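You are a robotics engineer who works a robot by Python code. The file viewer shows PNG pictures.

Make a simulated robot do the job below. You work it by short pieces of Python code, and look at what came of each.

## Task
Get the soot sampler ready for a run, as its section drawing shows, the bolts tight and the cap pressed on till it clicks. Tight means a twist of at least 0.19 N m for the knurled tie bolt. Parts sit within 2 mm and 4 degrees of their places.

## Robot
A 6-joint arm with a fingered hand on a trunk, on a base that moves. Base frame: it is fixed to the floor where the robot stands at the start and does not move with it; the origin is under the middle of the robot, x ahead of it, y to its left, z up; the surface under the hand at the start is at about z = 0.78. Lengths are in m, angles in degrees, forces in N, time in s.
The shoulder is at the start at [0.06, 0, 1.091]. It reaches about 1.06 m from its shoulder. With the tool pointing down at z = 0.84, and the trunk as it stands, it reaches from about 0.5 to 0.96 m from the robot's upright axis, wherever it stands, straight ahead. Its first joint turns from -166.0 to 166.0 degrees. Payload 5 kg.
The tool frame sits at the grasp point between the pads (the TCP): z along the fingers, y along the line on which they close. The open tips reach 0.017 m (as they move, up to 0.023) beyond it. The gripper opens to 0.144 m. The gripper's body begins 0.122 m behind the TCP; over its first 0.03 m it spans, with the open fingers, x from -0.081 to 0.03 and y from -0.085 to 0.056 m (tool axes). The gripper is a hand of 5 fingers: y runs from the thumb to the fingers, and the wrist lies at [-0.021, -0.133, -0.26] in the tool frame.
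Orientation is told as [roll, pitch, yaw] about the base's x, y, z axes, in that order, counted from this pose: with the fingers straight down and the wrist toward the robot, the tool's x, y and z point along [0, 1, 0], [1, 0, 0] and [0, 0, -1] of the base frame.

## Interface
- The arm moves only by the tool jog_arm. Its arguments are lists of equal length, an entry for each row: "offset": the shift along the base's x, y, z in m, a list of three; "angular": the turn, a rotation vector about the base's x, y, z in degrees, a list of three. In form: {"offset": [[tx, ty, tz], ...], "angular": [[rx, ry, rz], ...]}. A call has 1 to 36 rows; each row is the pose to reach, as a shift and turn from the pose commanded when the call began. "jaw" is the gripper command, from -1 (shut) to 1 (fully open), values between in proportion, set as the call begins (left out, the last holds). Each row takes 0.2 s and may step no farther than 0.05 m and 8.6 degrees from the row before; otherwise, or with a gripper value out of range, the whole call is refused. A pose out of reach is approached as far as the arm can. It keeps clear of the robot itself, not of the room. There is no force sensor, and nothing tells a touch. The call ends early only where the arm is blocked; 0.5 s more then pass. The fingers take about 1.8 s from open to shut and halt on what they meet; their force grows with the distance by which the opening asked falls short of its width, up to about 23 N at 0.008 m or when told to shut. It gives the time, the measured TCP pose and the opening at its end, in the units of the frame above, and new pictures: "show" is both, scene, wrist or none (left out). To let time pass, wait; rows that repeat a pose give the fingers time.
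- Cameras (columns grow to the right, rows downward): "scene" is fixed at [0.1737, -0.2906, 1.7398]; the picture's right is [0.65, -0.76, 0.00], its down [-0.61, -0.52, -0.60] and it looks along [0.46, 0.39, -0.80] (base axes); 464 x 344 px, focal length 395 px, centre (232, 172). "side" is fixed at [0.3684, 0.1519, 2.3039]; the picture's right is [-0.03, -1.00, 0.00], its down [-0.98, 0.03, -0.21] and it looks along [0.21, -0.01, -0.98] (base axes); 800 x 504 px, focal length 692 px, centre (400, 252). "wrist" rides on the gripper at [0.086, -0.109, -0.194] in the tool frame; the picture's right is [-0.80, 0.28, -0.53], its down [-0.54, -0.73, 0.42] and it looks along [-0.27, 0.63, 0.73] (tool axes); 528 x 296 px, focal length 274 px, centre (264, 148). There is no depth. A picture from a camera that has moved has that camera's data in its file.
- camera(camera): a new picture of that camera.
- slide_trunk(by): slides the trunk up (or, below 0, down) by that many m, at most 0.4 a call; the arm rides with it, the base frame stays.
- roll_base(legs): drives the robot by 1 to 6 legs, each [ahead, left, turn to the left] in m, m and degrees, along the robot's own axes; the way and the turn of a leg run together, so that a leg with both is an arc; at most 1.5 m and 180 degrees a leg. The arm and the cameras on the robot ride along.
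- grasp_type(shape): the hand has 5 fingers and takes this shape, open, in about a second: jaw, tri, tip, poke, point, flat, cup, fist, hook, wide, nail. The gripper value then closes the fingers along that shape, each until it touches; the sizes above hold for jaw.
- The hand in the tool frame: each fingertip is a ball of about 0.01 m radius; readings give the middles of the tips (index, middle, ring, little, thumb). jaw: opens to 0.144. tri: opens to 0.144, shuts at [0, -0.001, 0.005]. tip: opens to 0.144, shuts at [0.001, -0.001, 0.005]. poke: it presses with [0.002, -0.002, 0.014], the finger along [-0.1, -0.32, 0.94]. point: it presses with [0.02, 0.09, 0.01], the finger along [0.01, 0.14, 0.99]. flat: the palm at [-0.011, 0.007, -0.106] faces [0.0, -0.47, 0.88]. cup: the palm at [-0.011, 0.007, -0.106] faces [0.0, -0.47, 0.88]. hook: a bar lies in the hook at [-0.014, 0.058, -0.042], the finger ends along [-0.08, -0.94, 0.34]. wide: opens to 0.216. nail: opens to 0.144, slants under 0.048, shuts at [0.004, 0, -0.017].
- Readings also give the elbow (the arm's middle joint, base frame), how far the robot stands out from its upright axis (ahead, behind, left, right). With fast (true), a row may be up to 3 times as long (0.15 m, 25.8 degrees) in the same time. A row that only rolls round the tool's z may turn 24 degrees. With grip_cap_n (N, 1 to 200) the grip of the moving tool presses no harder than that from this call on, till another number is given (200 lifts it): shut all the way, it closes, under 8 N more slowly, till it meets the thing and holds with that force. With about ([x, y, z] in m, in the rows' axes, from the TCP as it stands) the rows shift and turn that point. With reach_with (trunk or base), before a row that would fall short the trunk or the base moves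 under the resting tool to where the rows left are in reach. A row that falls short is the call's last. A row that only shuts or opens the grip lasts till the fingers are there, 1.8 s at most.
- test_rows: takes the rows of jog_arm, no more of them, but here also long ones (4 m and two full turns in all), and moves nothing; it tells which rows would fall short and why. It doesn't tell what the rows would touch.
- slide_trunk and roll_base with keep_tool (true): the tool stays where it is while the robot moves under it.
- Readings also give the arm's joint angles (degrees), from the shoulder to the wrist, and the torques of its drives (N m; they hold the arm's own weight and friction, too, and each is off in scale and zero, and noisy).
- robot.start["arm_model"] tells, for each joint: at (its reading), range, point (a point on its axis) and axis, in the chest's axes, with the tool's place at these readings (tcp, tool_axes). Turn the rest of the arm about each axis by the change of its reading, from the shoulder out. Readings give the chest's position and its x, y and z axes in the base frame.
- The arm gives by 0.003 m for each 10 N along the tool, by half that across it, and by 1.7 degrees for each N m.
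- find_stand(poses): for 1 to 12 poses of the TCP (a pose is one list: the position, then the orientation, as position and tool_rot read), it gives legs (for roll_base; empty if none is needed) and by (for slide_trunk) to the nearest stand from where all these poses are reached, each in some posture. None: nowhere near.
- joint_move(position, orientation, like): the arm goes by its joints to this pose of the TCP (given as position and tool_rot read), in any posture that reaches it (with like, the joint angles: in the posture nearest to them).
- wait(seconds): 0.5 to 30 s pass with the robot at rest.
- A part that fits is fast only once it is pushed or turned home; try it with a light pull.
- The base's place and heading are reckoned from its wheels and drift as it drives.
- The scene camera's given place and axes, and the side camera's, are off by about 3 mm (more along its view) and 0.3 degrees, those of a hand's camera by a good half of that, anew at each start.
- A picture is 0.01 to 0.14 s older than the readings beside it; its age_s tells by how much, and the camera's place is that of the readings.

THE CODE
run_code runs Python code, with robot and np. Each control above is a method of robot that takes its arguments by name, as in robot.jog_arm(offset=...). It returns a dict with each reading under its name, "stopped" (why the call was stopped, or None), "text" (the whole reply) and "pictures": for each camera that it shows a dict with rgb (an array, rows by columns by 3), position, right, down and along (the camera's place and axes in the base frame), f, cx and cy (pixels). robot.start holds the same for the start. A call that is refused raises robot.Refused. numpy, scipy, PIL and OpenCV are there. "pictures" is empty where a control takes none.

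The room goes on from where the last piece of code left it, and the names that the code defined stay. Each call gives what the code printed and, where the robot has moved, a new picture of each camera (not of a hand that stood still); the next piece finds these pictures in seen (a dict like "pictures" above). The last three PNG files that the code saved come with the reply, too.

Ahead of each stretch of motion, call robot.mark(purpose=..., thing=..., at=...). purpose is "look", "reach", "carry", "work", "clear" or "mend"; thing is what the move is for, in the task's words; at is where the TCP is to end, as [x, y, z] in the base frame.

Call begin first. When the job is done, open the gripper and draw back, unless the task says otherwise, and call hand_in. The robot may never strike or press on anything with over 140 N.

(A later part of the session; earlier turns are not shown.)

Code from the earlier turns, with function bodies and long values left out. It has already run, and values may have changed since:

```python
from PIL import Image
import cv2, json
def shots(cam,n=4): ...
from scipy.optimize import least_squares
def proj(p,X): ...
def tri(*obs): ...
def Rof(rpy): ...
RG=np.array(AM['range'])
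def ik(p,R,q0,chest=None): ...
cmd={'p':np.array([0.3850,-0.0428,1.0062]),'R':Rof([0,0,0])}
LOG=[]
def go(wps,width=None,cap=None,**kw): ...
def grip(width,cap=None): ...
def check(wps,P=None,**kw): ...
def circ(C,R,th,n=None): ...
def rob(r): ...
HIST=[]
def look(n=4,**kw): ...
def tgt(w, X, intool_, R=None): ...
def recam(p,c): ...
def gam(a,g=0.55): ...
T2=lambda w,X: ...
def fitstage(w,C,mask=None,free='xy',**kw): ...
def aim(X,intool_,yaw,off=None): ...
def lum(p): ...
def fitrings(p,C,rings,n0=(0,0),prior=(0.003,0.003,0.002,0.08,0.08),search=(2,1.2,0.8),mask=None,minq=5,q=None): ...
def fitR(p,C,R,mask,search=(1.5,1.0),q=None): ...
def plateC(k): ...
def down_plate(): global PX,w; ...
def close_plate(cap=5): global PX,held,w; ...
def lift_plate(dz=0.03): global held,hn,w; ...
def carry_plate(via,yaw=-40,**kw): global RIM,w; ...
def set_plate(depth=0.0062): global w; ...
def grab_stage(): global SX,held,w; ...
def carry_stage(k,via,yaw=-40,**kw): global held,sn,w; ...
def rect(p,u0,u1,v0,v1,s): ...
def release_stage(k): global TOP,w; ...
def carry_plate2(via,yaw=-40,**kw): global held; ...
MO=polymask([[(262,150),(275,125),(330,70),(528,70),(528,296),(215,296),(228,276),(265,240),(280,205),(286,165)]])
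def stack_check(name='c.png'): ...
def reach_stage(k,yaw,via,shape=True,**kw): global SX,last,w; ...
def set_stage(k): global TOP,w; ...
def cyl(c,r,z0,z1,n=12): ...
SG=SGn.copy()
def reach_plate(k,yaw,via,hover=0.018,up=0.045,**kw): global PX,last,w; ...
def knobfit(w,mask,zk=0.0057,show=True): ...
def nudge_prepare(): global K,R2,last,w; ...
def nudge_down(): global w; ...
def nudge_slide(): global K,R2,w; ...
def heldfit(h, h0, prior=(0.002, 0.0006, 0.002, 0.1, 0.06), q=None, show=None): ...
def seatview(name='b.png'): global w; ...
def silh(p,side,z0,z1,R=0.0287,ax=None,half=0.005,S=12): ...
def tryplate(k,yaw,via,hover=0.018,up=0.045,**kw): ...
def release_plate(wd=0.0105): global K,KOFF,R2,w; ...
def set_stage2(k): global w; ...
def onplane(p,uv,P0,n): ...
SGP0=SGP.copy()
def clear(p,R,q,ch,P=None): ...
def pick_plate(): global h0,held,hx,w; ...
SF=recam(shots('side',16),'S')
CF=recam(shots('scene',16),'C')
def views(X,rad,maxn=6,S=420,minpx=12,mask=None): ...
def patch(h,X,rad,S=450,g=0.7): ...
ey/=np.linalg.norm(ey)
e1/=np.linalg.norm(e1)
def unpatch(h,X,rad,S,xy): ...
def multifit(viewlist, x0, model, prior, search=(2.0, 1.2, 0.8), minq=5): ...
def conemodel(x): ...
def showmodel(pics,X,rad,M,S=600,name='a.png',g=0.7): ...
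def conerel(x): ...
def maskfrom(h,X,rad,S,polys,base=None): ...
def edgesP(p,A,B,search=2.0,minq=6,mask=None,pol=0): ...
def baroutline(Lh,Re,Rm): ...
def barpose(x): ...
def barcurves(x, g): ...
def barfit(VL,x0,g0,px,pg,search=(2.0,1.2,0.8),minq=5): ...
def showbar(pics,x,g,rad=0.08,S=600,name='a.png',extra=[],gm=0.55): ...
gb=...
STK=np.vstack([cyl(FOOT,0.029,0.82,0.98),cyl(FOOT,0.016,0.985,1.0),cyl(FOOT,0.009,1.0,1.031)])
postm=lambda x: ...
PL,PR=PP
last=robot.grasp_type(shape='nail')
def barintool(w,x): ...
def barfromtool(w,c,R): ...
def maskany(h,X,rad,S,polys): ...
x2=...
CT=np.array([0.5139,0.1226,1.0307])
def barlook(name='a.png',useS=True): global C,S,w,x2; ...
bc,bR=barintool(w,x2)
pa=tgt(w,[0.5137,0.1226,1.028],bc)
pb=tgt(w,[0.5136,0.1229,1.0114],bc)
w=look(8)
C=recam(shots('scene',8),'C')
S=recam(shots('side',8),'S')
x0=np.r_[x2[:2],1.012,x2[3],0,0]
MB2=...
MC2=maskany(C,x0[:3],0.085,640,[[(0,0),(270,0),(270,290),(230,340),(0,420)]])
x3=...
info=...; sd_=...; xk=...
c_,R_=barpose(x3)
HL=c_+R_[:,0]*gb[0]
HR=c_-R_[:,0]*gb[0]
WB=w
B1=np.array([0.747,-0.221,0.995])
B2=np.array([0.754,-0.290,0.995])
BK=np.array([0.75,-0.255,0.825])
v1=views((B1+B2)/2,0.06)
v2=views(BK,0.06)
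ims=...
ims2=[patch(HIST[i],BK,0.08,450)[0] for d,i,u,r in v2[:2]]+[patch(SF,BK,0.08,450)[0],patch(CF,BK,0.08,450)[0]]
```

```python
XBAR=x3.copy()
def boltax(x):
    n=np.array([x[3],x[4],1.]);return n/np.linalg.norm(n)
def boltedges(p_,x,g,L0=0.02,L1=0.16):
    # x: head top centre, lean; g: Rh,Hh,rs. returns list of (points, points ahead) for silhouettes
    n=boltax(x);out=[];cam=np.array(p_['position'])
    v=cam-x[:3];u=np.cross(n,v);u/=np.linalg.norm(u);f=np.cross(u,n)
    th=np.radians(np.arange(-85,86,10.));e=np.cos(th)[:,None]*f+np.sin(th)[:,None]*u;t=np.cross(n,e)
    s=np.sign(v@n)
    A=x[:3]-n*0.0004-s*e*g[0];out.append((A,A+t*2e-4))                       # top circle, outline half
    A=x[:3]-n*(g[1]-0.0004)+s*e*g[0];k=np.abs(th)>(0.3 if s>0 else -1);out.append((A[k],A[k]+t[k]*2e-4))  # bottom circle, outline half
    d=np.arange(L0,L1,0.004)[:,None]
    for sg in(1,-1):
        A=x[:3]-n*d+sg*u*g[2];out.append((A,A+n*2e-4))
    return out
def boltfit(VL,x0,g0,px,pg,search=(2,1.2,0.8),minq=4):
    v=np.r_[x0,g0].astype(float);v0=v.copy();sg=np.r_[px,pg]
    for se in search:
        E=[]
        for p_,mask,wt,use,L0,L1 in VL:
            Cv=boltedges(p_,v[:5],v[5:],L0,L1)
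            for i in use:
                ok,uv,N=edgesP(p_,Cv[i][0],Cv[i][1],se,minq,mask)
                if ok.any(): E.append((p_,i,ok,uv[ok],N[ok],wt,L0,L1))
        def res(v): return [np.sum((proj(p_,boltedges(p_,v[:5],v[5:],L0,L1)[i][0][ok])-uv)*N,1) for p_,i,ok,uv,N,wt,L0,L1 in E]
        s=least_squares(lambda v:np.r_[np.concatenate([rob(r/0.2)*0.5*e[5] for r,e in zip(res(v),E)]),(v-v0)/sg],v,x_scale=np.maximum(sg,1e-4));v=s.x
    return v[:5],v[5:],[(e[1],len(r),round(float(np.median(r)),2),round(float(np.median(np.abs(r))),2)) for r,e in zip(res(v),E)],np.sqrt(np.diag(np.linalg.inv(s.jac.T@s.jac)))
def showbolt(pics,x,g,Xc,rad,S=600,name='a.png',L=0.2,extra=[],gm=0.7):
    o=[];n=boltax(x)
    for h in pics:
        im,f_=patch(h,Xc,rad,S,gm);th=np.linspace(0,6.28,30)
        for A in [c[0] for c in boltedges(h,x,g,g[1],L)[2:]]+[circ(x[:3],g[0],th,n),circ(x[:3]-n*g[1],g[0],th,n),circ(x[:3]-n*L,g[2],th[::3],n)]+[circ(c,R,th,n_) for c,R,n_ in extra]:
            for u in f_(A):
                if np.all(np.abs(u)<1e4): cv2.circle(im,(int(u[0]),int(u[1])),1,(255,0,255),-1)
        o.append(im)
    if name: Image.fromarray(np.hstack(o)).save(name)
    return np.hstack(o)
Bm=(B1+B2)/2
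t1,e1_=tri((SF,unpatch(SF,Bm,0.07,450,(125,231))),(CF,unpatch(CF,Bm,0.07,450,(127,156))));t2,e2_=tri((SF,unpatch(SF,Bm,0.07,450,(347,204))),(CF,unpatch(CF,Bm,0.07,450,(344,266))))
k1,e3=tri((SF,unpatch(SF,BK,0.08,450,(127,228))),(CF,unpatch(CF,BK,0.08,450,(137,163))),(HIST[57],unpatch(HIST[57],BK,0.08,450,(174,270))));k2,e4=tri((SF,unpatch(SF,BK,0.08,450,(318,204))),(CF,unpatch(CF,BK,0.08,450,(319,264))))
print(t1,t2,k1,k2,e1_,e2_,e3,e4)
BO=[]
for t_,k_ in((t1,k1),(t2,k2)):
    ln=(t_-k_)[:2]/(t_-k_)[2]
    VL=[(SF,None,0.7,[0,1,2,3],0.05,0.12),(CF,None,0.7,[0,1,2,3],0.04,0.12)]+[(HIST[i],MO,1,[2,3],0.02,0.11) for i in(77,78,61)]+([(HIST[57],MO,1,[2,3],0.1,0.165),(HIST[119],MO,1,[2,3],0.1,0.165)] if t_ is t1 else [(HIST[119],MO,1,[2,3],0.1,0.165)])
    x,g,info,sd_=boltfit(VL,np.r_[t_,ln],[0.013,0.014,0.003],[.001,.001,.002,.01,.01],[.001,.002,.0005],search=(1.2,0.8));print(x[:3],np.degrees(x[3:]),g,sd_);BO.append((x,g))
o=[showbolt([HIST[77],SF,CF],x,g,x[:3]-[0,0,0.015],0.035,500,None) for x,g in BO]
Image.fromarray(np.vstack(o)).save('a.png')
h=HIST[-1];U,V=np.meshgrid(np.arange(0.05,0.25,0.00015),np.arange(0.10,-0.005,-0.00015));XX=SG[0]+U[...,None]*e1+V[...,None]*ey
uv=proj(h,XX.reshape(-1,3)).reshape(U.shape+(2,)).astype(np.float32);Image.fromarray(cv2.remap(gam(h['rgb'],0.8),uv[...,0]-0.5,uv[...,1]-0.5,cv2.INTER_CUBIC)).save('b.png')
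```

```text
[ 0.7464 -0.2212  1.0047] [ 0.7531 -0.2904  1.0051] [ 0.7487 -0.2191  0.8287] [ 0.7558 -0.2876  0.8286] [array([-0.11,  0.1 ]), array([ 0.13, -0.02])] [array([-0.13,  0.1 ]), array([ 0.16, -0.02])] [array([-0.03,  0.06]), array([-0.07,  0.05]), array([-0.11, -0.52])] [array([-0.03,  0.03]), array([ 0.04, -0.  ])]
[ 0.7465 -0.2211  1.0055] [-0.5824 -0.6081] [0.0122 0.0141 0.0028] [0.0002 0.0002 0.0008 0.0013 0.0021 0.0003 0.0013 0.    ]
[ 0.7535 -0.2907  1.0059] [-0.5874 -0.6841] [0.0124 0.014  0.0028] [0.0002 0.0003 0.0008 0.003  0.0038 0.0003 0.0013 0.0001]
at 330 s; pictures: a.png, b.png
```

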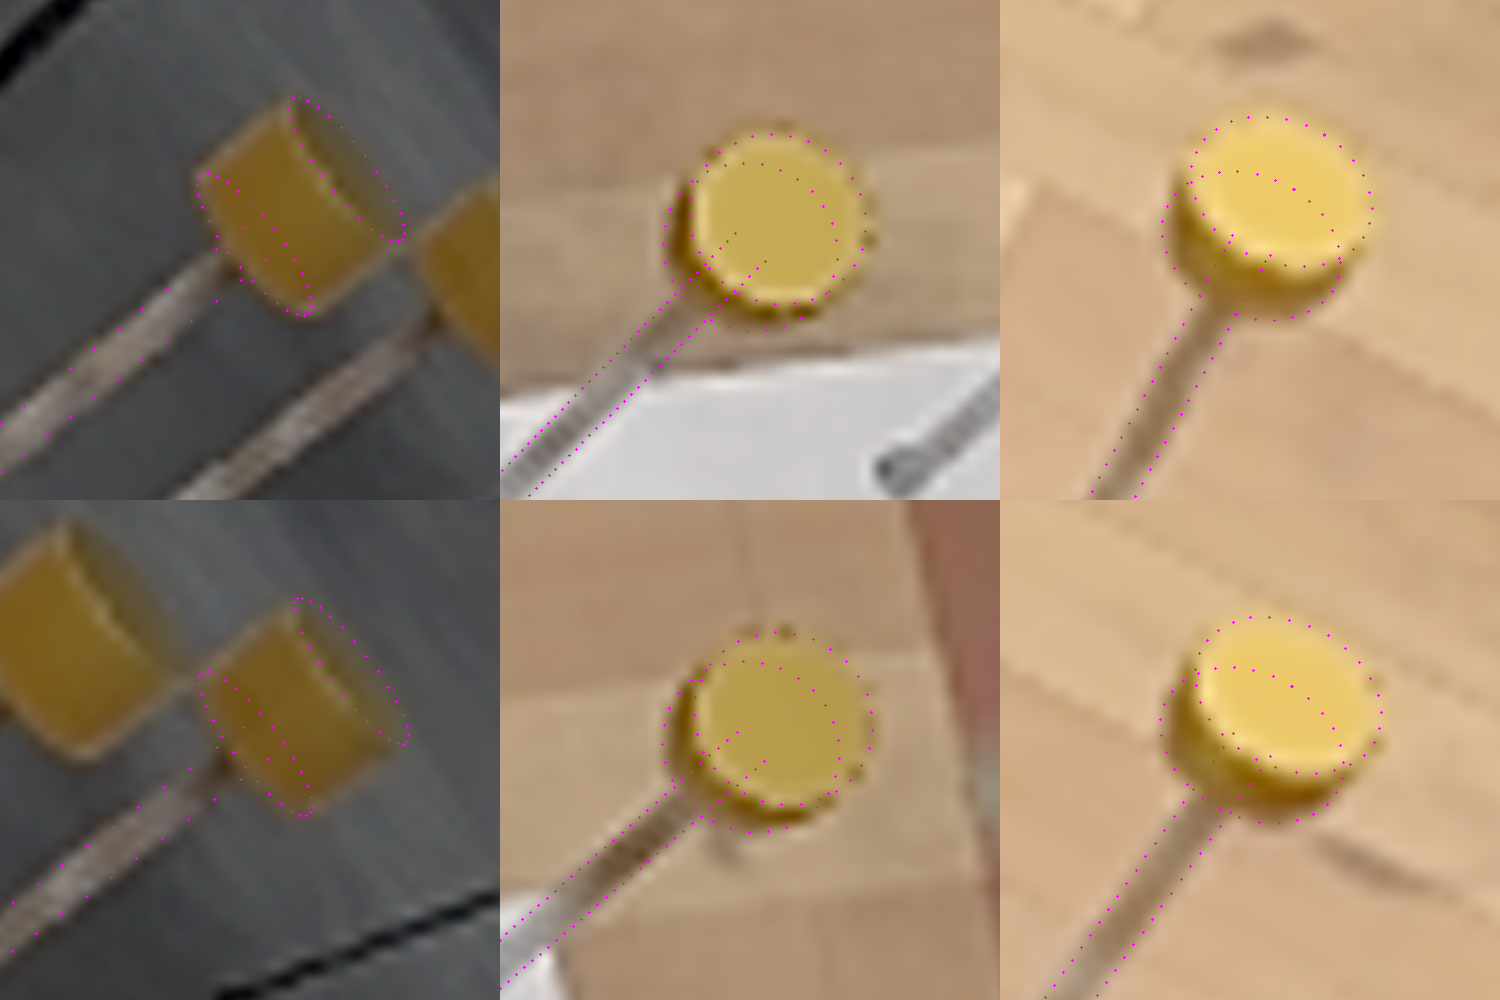

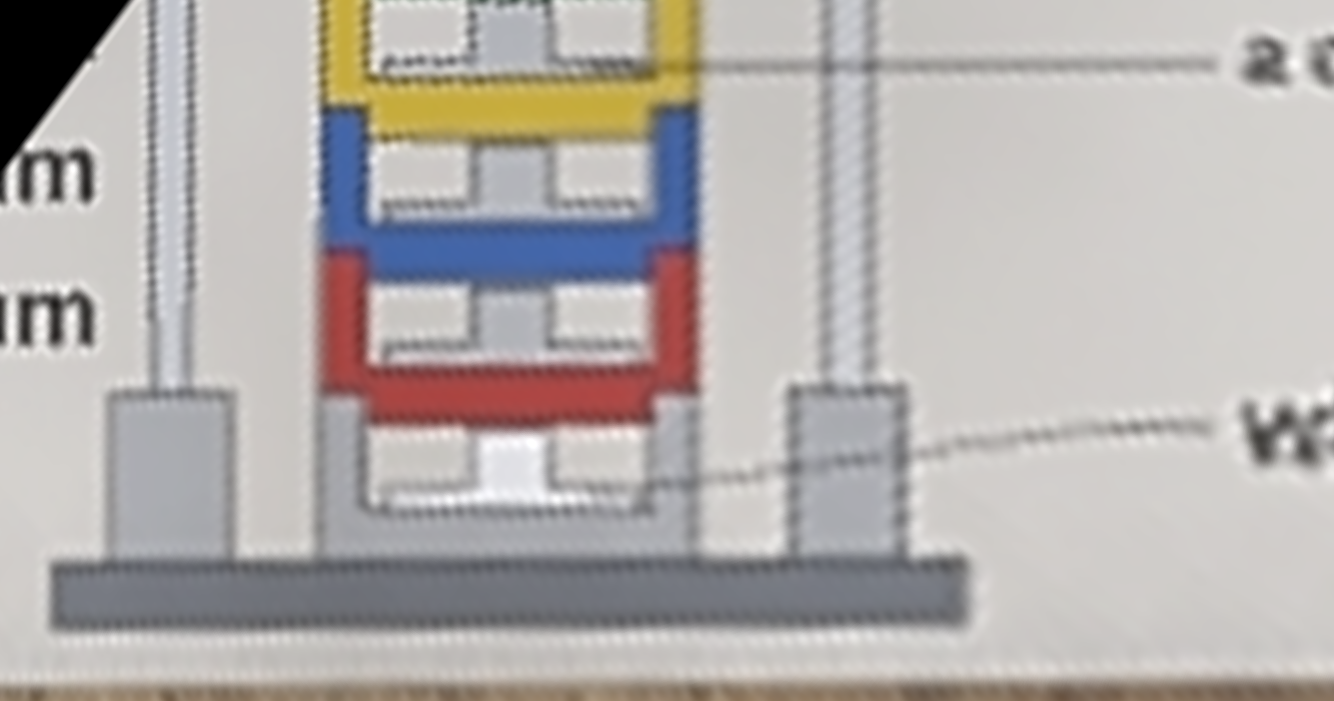

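```python
for c_,R_,r_ in LOG[:14]: print(r_['clock'],c_,np.round((np.array(r_['position'])-c_)*1e3,1),r_['grip_width'],r_['fingertips'][0],r_['fingertips'][4],r_['joint torques'])
print(RG)
ch=np.array(last['chest position'])
for nm,P_ in(('b1',BO[0][0][:3]),('b2',BO[1][0][:3])):
    for y_ in(-10,-25,-40):
        o=[]
        for dz in(0,0.06,0.12):
            q,e=ik(P_+[0,0,dz],Rof([0,0,y_]),np.array([30,40,0,60,0,40,0.]),ch);o.append((q.round()[[0,1,3,4,5,6]].tolist(),round(e,4)))
        print(nm,y_,o)
for nm,P_ in(('L',PL),('R',PR)):
    for z in(1.03,1.25):
        q=np.array(last['joint angles']);q0,_=ik(np.r_[P_[:2],z],Rof([0,0,5]),q,ch)
        for sg,ys in((1,range(5,140,15)),(-1,range(5,-230,-15))):
            q=q0.copy();o=[]
            for y_ in ys:
                q,e=ik(np.r_[P_[:2],z],Rof([0,0,y_]),q,ch);o.append((y_,int(q[4]),int(q[5]),int(q[6]),int(q[3])) if e<1e-4 else (y_,'x'))
            if z==1.03: print(nm,z,o)
        print(nm,z,q0.round())
```

```text
12.1 [0.874 0.285 0.835] [ 0.4 -0.3  1. ] 0.0343 [0.0015, 0.0271, 0.0061] [0.0003, -0.0294, 0.0038] [0.8, -38.33, -1.73, -17.73, -0.16, -1.74, -0.2]
13.4 [0.8759 0.2832 0.8011] [ 0.7 -1.6 -1. ] 0.0247 [0.0007, 0.0211, 0.0048] [-0.0003, -0.0227, 0.0042] [0.12, -38.73, -1.8, -17.5, -0.29, -1.77, -0.1]
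14.9 [0.8402 0.2463 0.8325] [ 1.5  0.1 -0. ] 0.0187 [0.0005, 0.0201, 0.0055] [0.0004, -0.0215, 0.0039] [0.17, -36.13, -1.73, -17.15, -0.04, -1.85, -0.18]
16.3 [0.8398 0.2464 0.8043] [ 1.3 -0.4 -0.2] 0.0187 [0.0005, 0.0201, 0.0055] [0.0004, -0.0215, 0.0039] [0.63, -37.09, -1.84, -16.69, -0.16, -1.88, -0.12]
17.8 [0.8398 0.2464 0.8043] [1.6 0.4 1.8] 0.0 [0.0031, 0.0051, 0.0058] [0.0006, -0.0121, 0.0043] [0.47, -34.58, -1.9, -15.76, -0.13, -1.5, -0.17]
18.9 [0.8398 0.2464 0.8163] [0.9 0.2 0.3] 0.0 [0.0024, 0.0059, 0.006] [0.0006, -0.0121, 0.0043] [0.55, -36.13, -1.71, -17.03, 0.0, -1.73, -0.17]
20.0 [0.8362 0.244  0.845 ] [ 0.5 -0.3  0.5] 0.0 [0.0013, 0.0067, 0.0058] [0.0001, -0.0105, 0.0037] [0.46, -35.63, -1.83, -17.43, 0.0, -1.75, -0.17]
25.3 [0.8362 0.244  0.833 ] [ 0.  -0.4 -0.1] 0.0415 [0.0032, 0.0251, -0.0156] [0.0012, -0.0355, -0.0135] [0.33, -35.71, -1.86, -17.21, -0.2, -1.76, -0.12]
27.5 [0.8371 0.2443 0.7961] [ 0.2 -0.8 -0.6] 0.0218 [0.0039, 0.0212, -0.0159] [0.0035, -0.0223, -0.0181] [0.72, -37.88, -1.82, -16.93, 1.0, -1.07, -0.18]
29.1 [0.8371 0.2433 0.7815] [1.  0.5 0.3] 0.0173 [0.0047, 0.0187, -0.0155] [0.0033, -0.0202, -0.0168] [0.91, -37.17, -1.62, -16.7, 0.86, -0.81, -0.16]
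29.8 [0.8371 0.2433 0.7795] [-0.7 -0.2  0.7] 0.017 [0.0039, 0.0194, -0.0154] [0.0033, -0.0202, -0.0168] [0.21, -38.01, -1.78, -16.2, 1.01, -0.99, -0.2]
31.2 [0.8371 0.2433 0.7775] [ 1.  -0.2  0. ] 0.0171 [0.0039, 0.0194, -0.0154] [0.0033, -0.0202, -0.0168] [0.38, -36.31, -1.69, -15.37, 0.86, -0.83, -0.22]
32.1 [0.8371 0.2433 0.7775] [ 0.8 -0.2 -0.1] 0.0082 [0.0054, 0.0129, -0.016] [0.0039, -0.0182, -0.0177] [0.4, -36.36, -1.7, -15.59, 0.95, -0.87, -0.2]
33.6 [0.8371 0.2433 0.8075] [-0.8  1.6  0.5] 0.0046 [0.0052, 0.0128, -0.0163] [0.0032, -0.0153, -0.0178] [1.27, -36.75, -1.78, -16.46, 1.02, -0.96, -0.17]
[[-164.  164.]
 [ -84.  118.]
 [   0.    0.]
 [   2.  147.]
 [-164.  164.]
 [-164.  164.]
 [-172.  172.]]
b1 -10 [([36.0, 46.0, 56.0, 7.0, 54.0, -50.0], np.float64(0.0)), ([36.0, 45.0, 48.0, 2.0, 63.0, -49.0], np.float64(0.0)), ([36.0, 47.0, 36.0, -4.0, 74.0, -50.0], np.float64(0.0))]
b1 -25 [([33.0, 42.0, 61.0, -4.0, 46.0, -24.0], np.float64(0.0)), ([33.0, 41.0, 55.0, -8.0, 55.0, -26.0], np.float64(0.0)), ([33.0, 42.0, 45.0, -12.0, 66.0, -28.0], np.float64(0.0))]
b1 -40 [([30.0, 41.0, 63.0, -21.0, 46.0, 3.0], np.float64(0.0)), ([30.0, 40.0, 57.0, -23.0, 55.0, -1.0], np.float64(0.0)), ([30.0, 41.0, 47.0, -25.0, 65.0, -6.0], np.float64(0.0))]
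b2 -10 [([40.0, 61.0, 29.0, 2.0, 68.0, -54.0], np.float64(0.0)), ([40.0, 66.0, 12.0, -5.0, 82.0, -55.0], np.float64(0.0051)), ([40.0, 62.0, 12.0, -6.0, 85.0, -54.0], np.float64(0.0196))]
b2 -25 [([37.0, 54.0, 42.0, -5.0, 56.0, -32.0], np.float64(0.0)), ([37.0, 56.0, 30.0, -10.0, 68.0, -33.0], np.float64(0.0)), ([37.0, 61.0, 12.0, -16.0, 82.0, -36.0], np.float64(0.0079))]
b2 -40 [([35.0, 52.0, 46.0, -19.0, 53.0, -7.0], np.float64(0.0)), ([35.0, 52.0, 36.0, -21.0, 64.0, -11.0], np.float64(0.0)), ([35.0, 61.0, 12.0, -27.0, 83.0, -18.0], np.float64(0.0028))]
L 1.03 [(5, 8, 31, -32, 132), (20, 23, 40, -66, 129), (35, 27, 52, -90, 125), (50, 25, 64, -108, 119), (65, 19, 76, -123, 113), (80, 12, 87, -137, 107), (95, 4, 98, -151, 101), (110, -4, 108, -165, 95), (125, -15, 118, -179, 90)]
L 1.03 [(5, 8, 31, -32, 132), (-10, -19, 30, 9, 133), (-25, -42, 39, 42, 132), (-40, -54, 51, 61, 129), (-55, -60, 64, 73, 125), (-70, -63, 77, 82, 119), (-85, -63, 89, 88, 113), (-100, -64, 99, 94, 107), (-115, -63, 110, 99, 101), (-130, -62, 119, 104, 95), (-145, -61, 127, 109, 90), (-160, -58, 133, 116, 86), (-175, -53, 136, 125, 83), (-190, -45, 136, 137, 82), (-205, -36, 132, 151, 83), (-220, -25, 126, 165, 86)]
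L 1.03 [  7. -15.   0. 132.   8.  32. -33.]
L 1.25 [  7. -19.   0. 104. -10.  69. -33.]
R 1.03 [(5, 22, 38, -60, 126), (20, 27, 49, -85, 122), (35, 25, 62, -104, 116), (50, 20, 74, -120, 110), (65, 13, 86, -134, 104), (80, 5, 97, -148, 97), (95, -3, 108, -162, 91), (110, -14, 118, -176, 85), (125, -25, 127, -192, 81)]
R 1.03 [(5, 22, 38, -60, 126), (-10, 3, 30, -24, 128), (-25, -24, 31, 16, 129), (-40, -45, 40, 46, 128), (-55, -55, 53, 63, 125), (-70, -60, 66, 75, 120), (-85, -63, 79, 82, 115), (-100, -64, 91, 88, 108), (-115, -64, 102, 93, 102), (-130, -64, 112, 98, 95), (-145, -63, 122, 103, 89), (-160, -62, 131, 108, 84), (-175, -60, 137, 115, 80), (-190, -54, 140, 124, 77), (-205, -46, 139, 137, 77), (-220, -36, 135, 151, 78)]
R 1.03 [ 23.  -9.   0. 126.  22.  38. -61.]
R 1.25 [ 23. -13.   0.  99.  -1.  72. -53.]
at 330 s; pictures: none, as the robot has not moved
```

```python
GBOLT=np.array([0.013,0.014,0.003])
xo=BO[0][0].copy()
robot.mark(purpose='reach',thing='tie bolt',at=[0.749,-0.221,1.006])
last=robot.grasp_type(shape='tri');print(last['fingertips'])
yaw=-25
p=aim(xo[:3]+[0.001,0.001,0],[0.0,-0.001,0.030],yaw)
wp=[([0.56,0.06,1.085],0),(p+[-0.012,0.016,0.045],yaw),(p,yaw)]
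check(wp,P=np.vstack([SGP0,STK]),v=0.2,blend=0.06)
go(wp,width=0.046,cap=20,v=0.18,blend=0.06)
print(last['fingertips'])
w=look(8);C=recam(shots('scene',8),'C');S=recam(shots('side',8),'S')
print(T2(w,xo[:3]))
showbolt([w,C,S],xo,GBOLT,xo[:3],0.06,640);
```

```text
[[0.0115, 0.0769, 0.0061], [-0.0126, 0.078, 0.0056], [-0.0366, -0.0105, -0.079], [-0.0511, -0.0123, -0.0875], [0.0014, -0.082, 0.0035]]
rows 14 qmin [ 16. -12.   0.  59.  -8.  37. -46.] qmax [ 33.  42.   0. 127.  12.  53. -24.] maxstep [3. 6. 0. 9. 3. 3. 3.] clear [0.115 0.216 0.004]
every row is in reach
fingertips at the last pose, as now bent (base frame): [[0.826, -0.242, 1.028], [0.815, -0.264, 1.028], [0.724, -0.248, 1.112], [0.716, -0.26, 1.121], [0.673, -0.184, 1.03]]
t 335.3 n 15 cmd [ 0.7479 -0.2192  1.0337] [  0.   0. -25.] err mm [-0.2 -0.8  0.8] rot [0.1, 0.0, -25.0] w 0.0468 q [32.8, 41.3, 0.0, 59.1, -6.2, 50.1, -24.4] chz 1.0914
[[0.0116, 0.0317, 0.0049], [-0.0124, 0.0329, 0.0048], [-0.0352, -0.0101, -0.0775], [-0.0522, -0.0116, -0.0872], [-0.0001, -0.0338, 0.0039]]
loc n 193 rms 0.75 dx [-0.5  0.  -0.9] [-0.17  0.07  0.01] tool [ 0.748  -0.2194  1.0351] [  0.01  -0.12 -25.04] -cmd [ 0.1 -0.2  1.4]
[-0.0022 -0.0007  0.0296]
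at 335 s; pictures: scene, wrist, side, a.png
```

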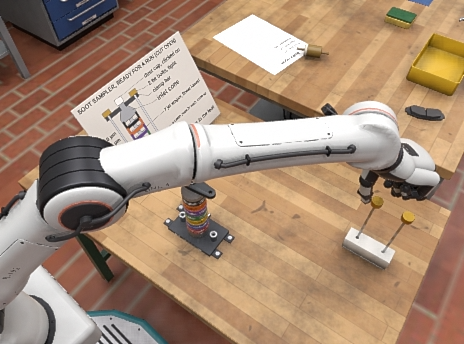

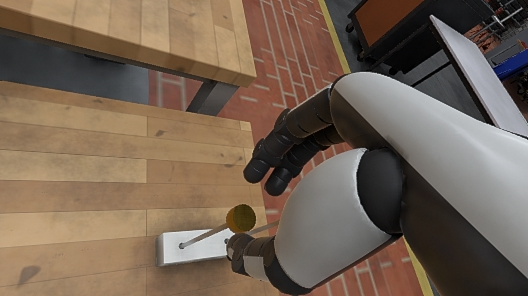

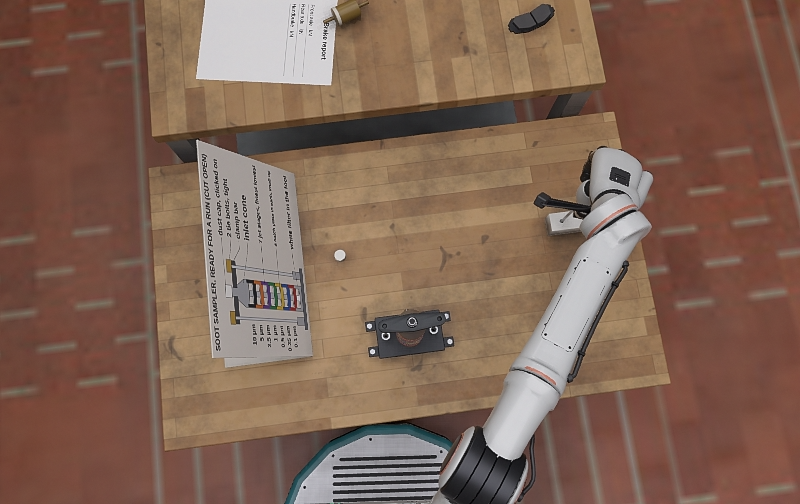

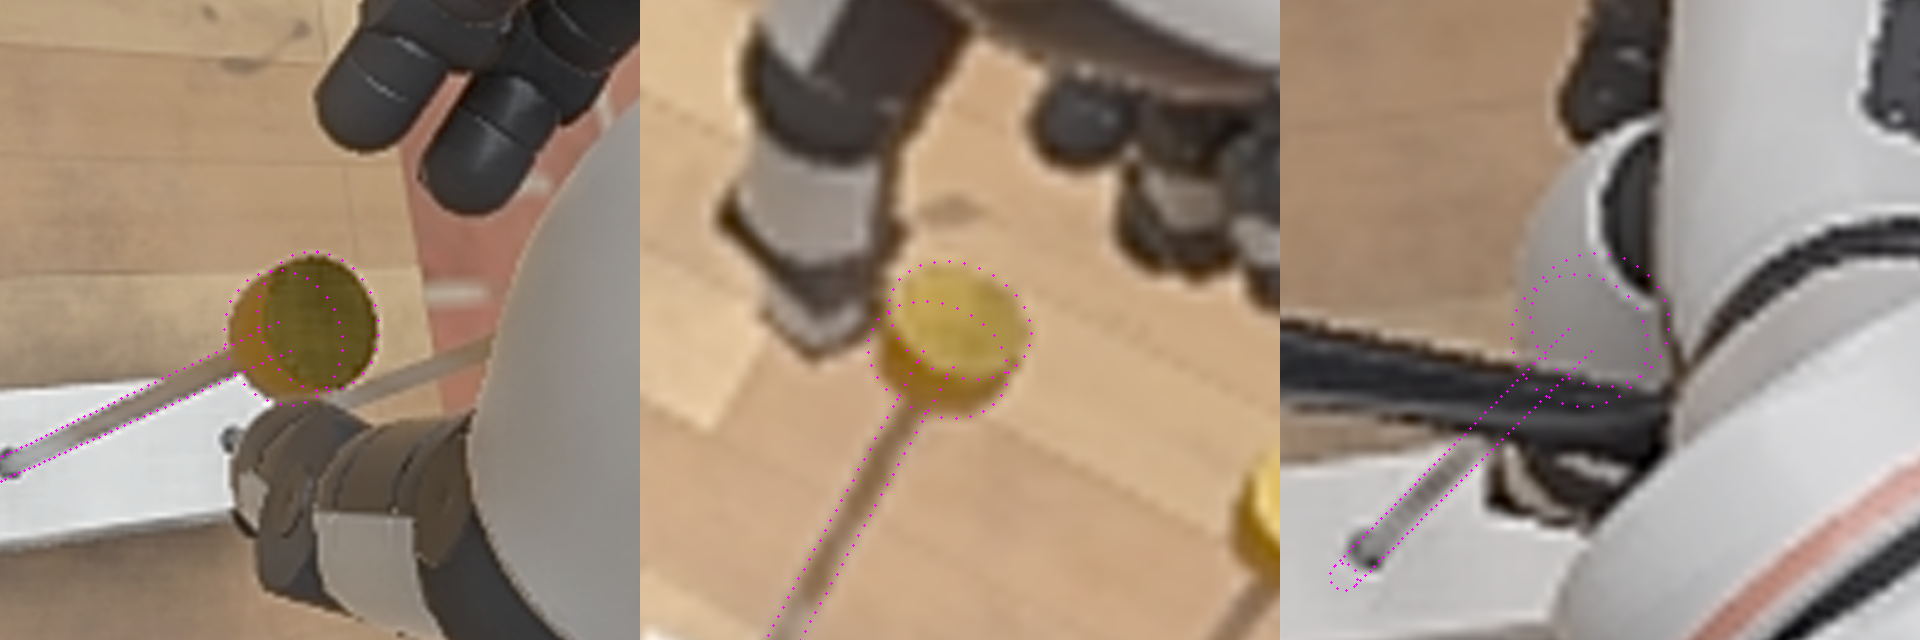

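```python
MH=maskfrom(w,xo[:3],0.06,640,[[(225,440),(270,395),(330,385),(480,320),(640,100),(900,100),(900,900),(225,700)]])
MCh=maskany(C,xo[:3],0.06,640,[[(0,0),(270,0),(262,280),(225,350),(0,400)]])
VL=[(w,MH,1,[0,1,2,3],0.03,0.165),(C,MCh,0.7,[0,1,2,3],0.04,0.14),(SF,None,0.7,[0,1,2,3],0.05,0.12),(HIST[77],MO,1,[0,1,2,3],0.025,0.11),(HIST[57],MO,1,[2,3],0.1,0.165)]
xo,gbo,info,sd_=boltfit(VL,xo,[0.0127,0.014,0.0029],[.001,.001,.002,.01,.01],[.001,.002,.0005],search=(1.2,0.8));print(xo[:3],np.degrees(xo[3:]),gbo,info,sd_)
showbolt([w,HIST[77]],xo,gbo,xo[:3],0.03,800)
SB=S
x4,_,info,sd_=barfit([(S,None,0.7,[0,1,3,4]),(WB,MB2,1,[0,1,3,4])],XBAR,gb,[.002,.002,.001,.03,0.01,0.01],[1e-6]*7,search=(1.2,0.8));print(x4[:3],np.degrees(x4[3:]),[i[1:] for i in info],sd_[:6])
showbar([S],x4,gb,0.075,900,'b.png',extra=[conerel(np.r_[CT,0,0])[i] for i in(2,5)]+[(PL,0.0091,None),(PR,0.0091,None)])
```

```text
[ 0.7463 -0.2214  1.0056] [-0.6528 -0.7055] [0.0124 0.0145 0.0028] [(0, 16, -0.09, 0.09), (1, 10, -0.03, 0.1), (2, 33, 0.07, 0.07), (3, 33, 0.04, 0.04), (0, 16, 0.04, 0.13), (1, 12, -0.18, 0.18), (2, 25, -0.22, 0.22), (3, 25, 0.02, 0.02), (0, 18, 0.23, 0.25), (1, 14, -0.05, 0.07), (2, 15, -0.2, 0.2), (3, 18, 0.03, 0.12), (0, 14, 0.03, 0.09), (1, 14, 0.07, 0.07), (2, 22, 0.06, 0.07), (3, 22, -0.09, 0.16), (2, 13, 0.01, 0.11), (3, 17, -0.06, 0.06)] [0.0001 0.0001 0.0002 0.0009 0.0022 0.0001 0.0003 0.    ]
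[0.5137 0.1223 1.0133] [96.0119 -0.0906  1.1153] [(54, 0.32, 0.32), (50, 0.15, 0.26), (17, 0.14, 0.15), (16, 0.06, 0.07), (45, 0.04, 0.07), (35, 0.03, 0.1), (11, -0.06, 0.08), (9, 0.09, 0.2)] [0.0001 0.0001 0.0003 0.0027 0.0054 0.0081]
at 335 s; pictures: a.png, b.png
```

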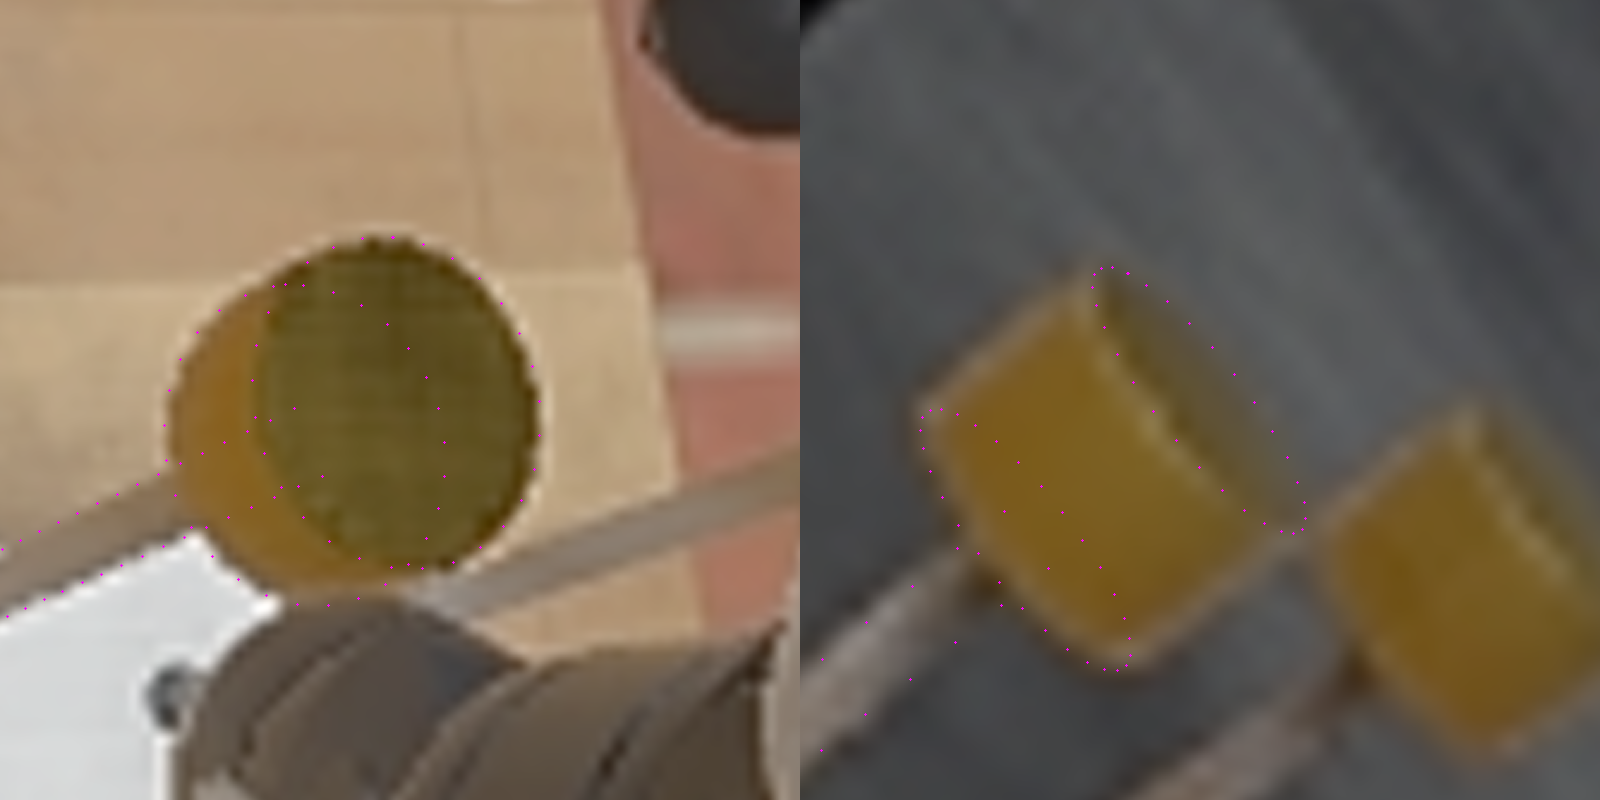

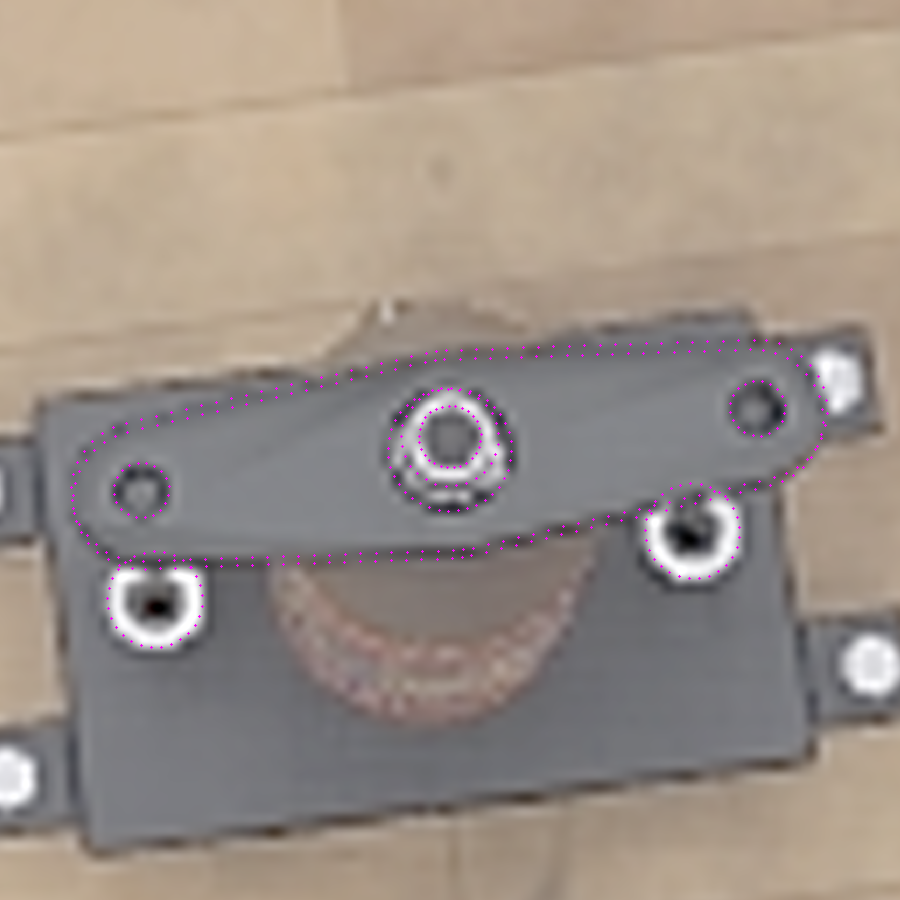

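```python
GBOLT=np.array([0.0125,0.0143,0.0029])
GT=np.array([0.0,-0.0007,0.0010])
up=xo[:3]-np.r_[xo[3:5]*0.19,0]
p=tgt(w,up,GT)
go([(np.r_[p[:2],cmd['p'][2]-0.008],None),(p,None)],v=0.05,blend=0.004,v1=0.02,d1=0.004)
grip(0,cap=18)
print(last['fingertips'])
w=look(8);C=recam(shots('scene',8),'C');S=recam(shots('side',8),'S')
x0=np.r_[w['tp']+w['tR']@GT,0,0];x0[2]=xo[2];x0[3:]=(x0[:2]-(xo[:2]-xo[3:5]*0.22))/0.22
print(T2(w,up),x0)
showbolt([w,C,S],x0,GBOLT,x0[:3]-[0,0,0.02],0.06,640);
```

```text
t 336.6 n 4 cmd [ 0.749  -0.2192  1.0053] [  0.   0. -25.] err mm [-0.2  0.6 -0.5] rot [0.2, 0.0, -25.0] w 0.0468 q [32.7, 42.2, 0.0, 61.7, -4.5, 46.0, -23.8] chz 1.0914
t 338.3 n 1 cmd [ 0.749  -0.2192  1.0053] [  0.   0. -25.] err mm [-0.4 -0.   0.8] rot [0.1, 0.0, -25.0] w 0.019 q [32.7, 42.2, 0.0, 61.5, -4.6, 46.2, -23.8] chz 1.0913
tips [0.0129, 0.0142, 0.0066] [0.0005, -0.0227, 0.0046]
[[0.0129, 0.0142, 0.0066], [-0.0137, 0.0216, 0.006], [-0.0352, -0.0101, -0.0775], [-0.0522, -0.0116, -0.0872], [0.0005, -0.0227, 0.0046]]
loc n 192 rms 0.73 dx [-1.3 -0.4  0.1] [-0.11 -0.06  0.01] tool [ 0.7496 -0.2185  1.007 ] [ -0.06  -0.1  -25.05] -cmd [0.6 0.6 1.7]
[-0.0009 -0.0007  0.0013] [ 0.7489 -0.2182  1.0056  0.0004  0.0021]
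at 338 s; pictures: scene, wrist, side, a.png
```

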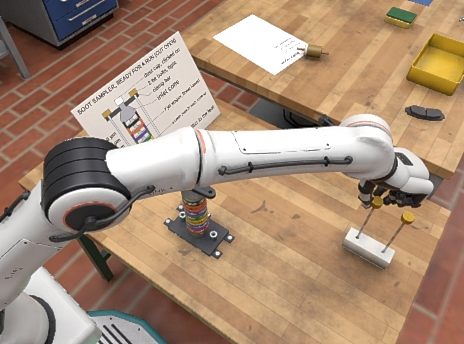

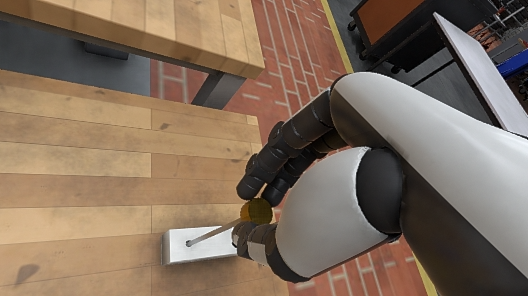

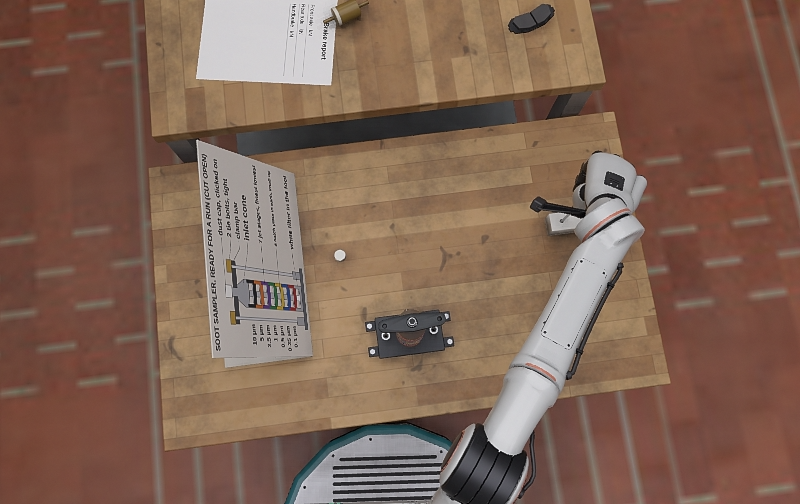

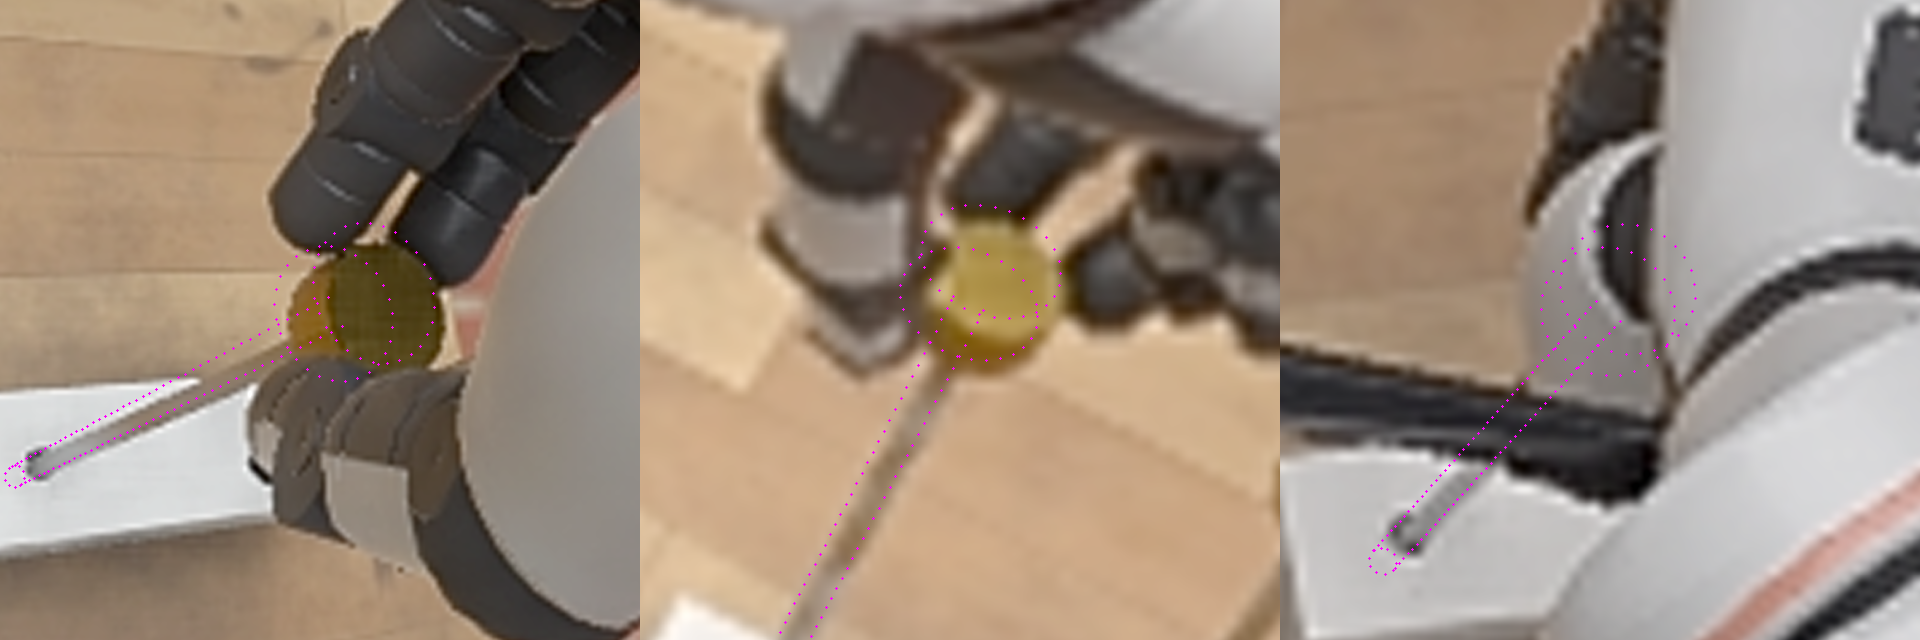

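```python
Xp=x0[:3]-[0,0,0.02]
MH=maskfrom(w,Xp,0.06,640,[[(240,400),(275,358),(330,348),(375,365),(430,365),(470,360),(640,100),(900,100),(900,900),(240,700)],[(262,200),(320,40),(700,-50),(640,100),(490,260),(455,295),(425,275),(385,240),(345,250),(300,262)]])
MCh=maskany(C,Xp,0.06,640,[[(0,0),(640,0),(640,400),(425,340),(420,240),(380,222),(300,230),(285,330),(230,390),(0,400)]])
VL=[(w,MH,1,[0,1,2,3],0.03,0.165),(C,MCh,0.7,[0,1,2,3],0.04,0.14),(S,None,0.7,[2,3],0.125,0.165)]
x1=xo.copy()
x1,_,info,sd_=boltfit(VL,x1,GBOLT,[.002,.002,.0007,.02,.02],[1e-6]*3,search=(2,1.2,0.8));print(x1[:3],np.degrees(x1[3:]),info,sd_[:5],T2(w,x1[:3]),x1[:3]-xo[:3])
ex_=[(w['tp']+w['tR']@(np.array(t)+[0.0004,-0.002,0]),0.01,w['position']-(w['tp']+w['tR']@np.array(t))) for t in [last['fingertips'][i] for i in(0,1,4)]]
ex_=[(c,r,n/np.linalg.norm(n)) for c,r,n in ex_]
showbolt([w,C],x1,GBOLT,x1[:3]-[0,0,0.01],0.045,900,extra=ex_,gm=0.55);print(last['joint torques'])
```

```text
[ 0.7457 -0.2207  1.0055] [-0.8084 -0.5897] [(0, 9, 0.05, 0.2), (1, 7, -0.06, 0.18), (2, 28, -0.2, 0.2), (3, 33, 0.17, 0.17), (0, 5, 0.04, 0.09), (1, 7, 0.01, 0.02), (2, 25, -0.1, 0.15), (3, 25, 0.05, 0.09), (2, 11, -0.07, 0.07), (3, 11, 0.18, 0.18)] [0.0002 0.0003 0.0004 0.0024 0.0037] [-0.0037 -0.0026  0.0015] [-0.0007  0.0007 -0.0002]
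[0.52, -35.96, -1.89, -18.54, 0.55, -1.8, -0.14]
at 338 s; pictures: a.png
```

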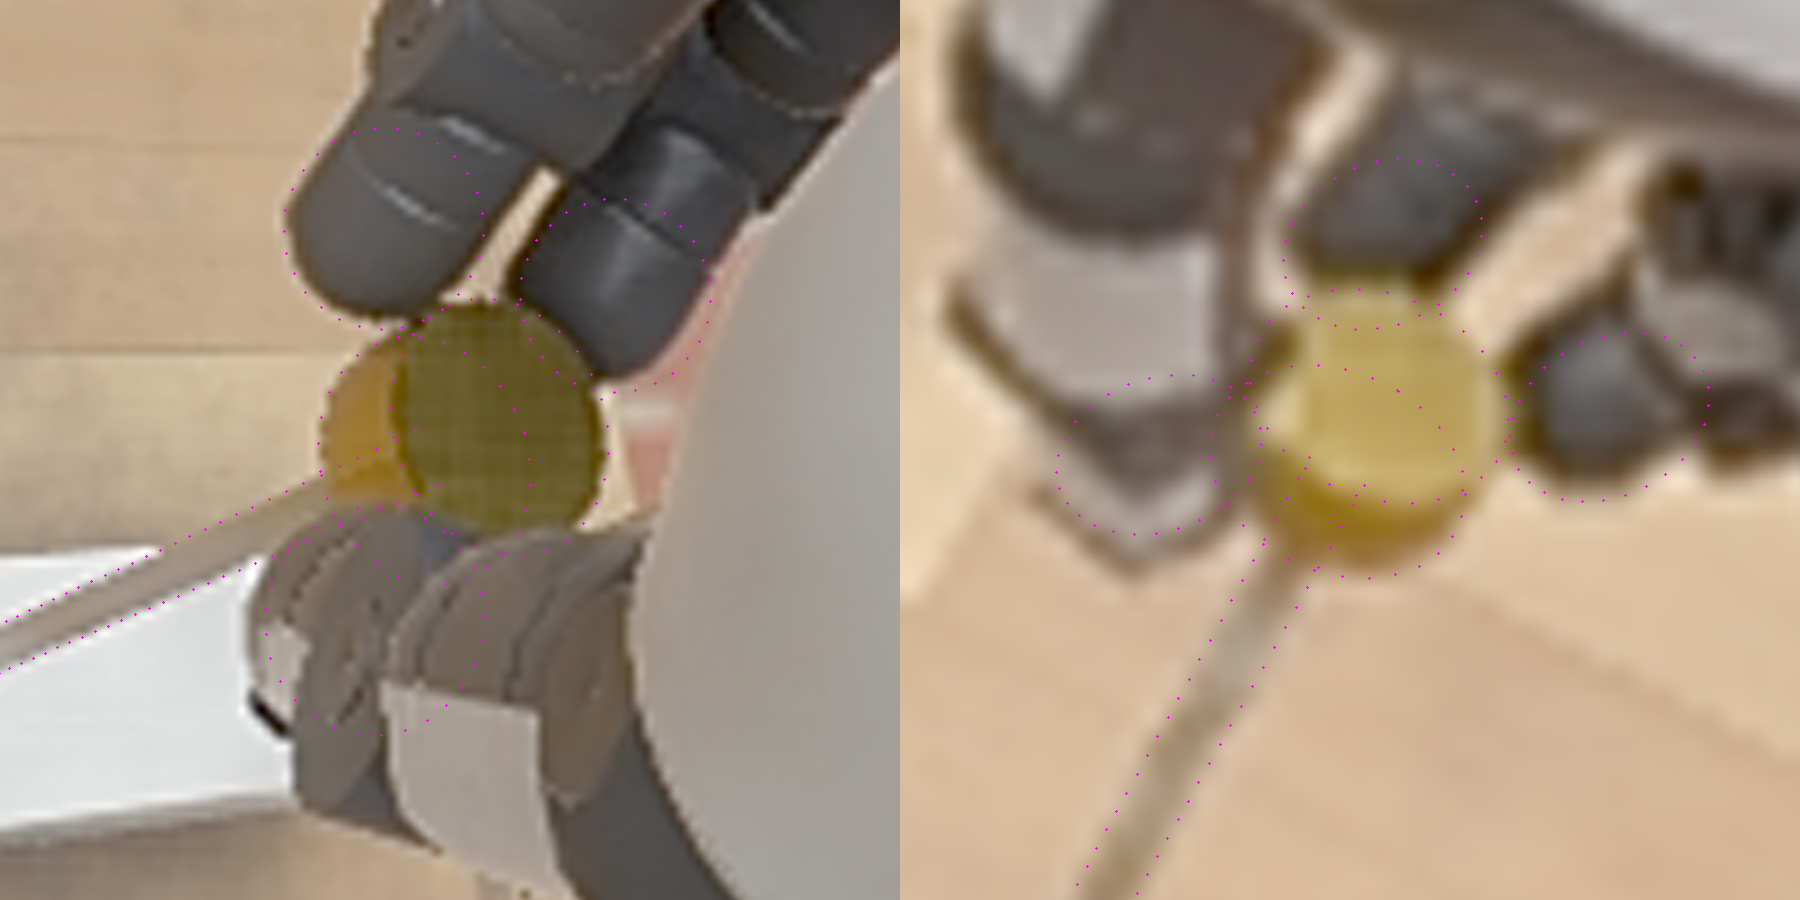

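```python
robot.mark(purpose='mend',thing='tie bolt',at=[0.746,-0.222,1.005])
xo=x1.copy();xo[:2]=0.5*(x1[:2]+np.array([0.7463,-0.2214]))
GT=np.array([0.0,-0.0012,0.0005])
grip(0.033)
print(last['fingertips'])
w=look(6)
MH0=maskfrom(w,Xp,0.06,640,[[(225,420),(270,380),(330,370),(470,360),(640,100),(900,100),(900,900),(225,700)]])
p=tgt(w,xo[:3],GT);print(p-cmd['p'])
go([(p,None)],v=0.012)
w=look(6);print(T2(w,xo[:3]))
showbolt([w],xo,GBOLT,xo[:3]-[0,0,0.01],0.045,900,gm=0.55);
```

```text
t 339.0 n 1 cmd [ 0.749  -0.2192  1.0053] [  0.   0. -25.] err mm [-0.4 -0.   0.7] rot [0.2, 0.1, -25.0] w 0.0322 q [32.7, 42.2, 0.0, 61.5, -4.6, 46.2, -23.8] chz 1.0914
tips [0.0124, 0.026, 0.0058] [-0.0002, -0.0281, 0.0042]
[[0.0124, 0.026, 0.0058], [-0.0128, 0.0274, 0.0064], [-0.0352, -0.0101, -0.0775], [-0.0522, -0.0116, -0.0872], [-0.0002, -0.0281, 0.0042]]
loc n 191 rms 0.74 dx [-1.5 -0.3 -0. ] [-0.11 -0.07  0.01] tool [ 0.7495 -0.2186  1.0068] [ -0.05  -0.11 -25.05] -cmd [0.5 0.6 1.5]
[-0.0024 -0.003  -0.0008]
t 339.9 n 2 cmd [ 0.7466 -0.2222  1.0045] [  0.   0. -25.] err mm [-0.8  1.1 -0.2] rot [0.2, 0.1, -25.0] w 0.0323 q [33.0, 42.2, 0.0, 61.8, -4.2, 45.9, -24.3] chz 1.0913
loc n 193 rms 0.74 dx [-1.4  1.5  0. ] [-0.16 -0.01 -0.11] tool [ 0.7468 -0.2217  1.005 ] [ -0.    -0.08 -25.03] -cmd [0.2 0.4 0.5]
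[ 0.0003 -0.001  -0.0005]
at 340 s; pictures: scene, wrist, side, a.png
```

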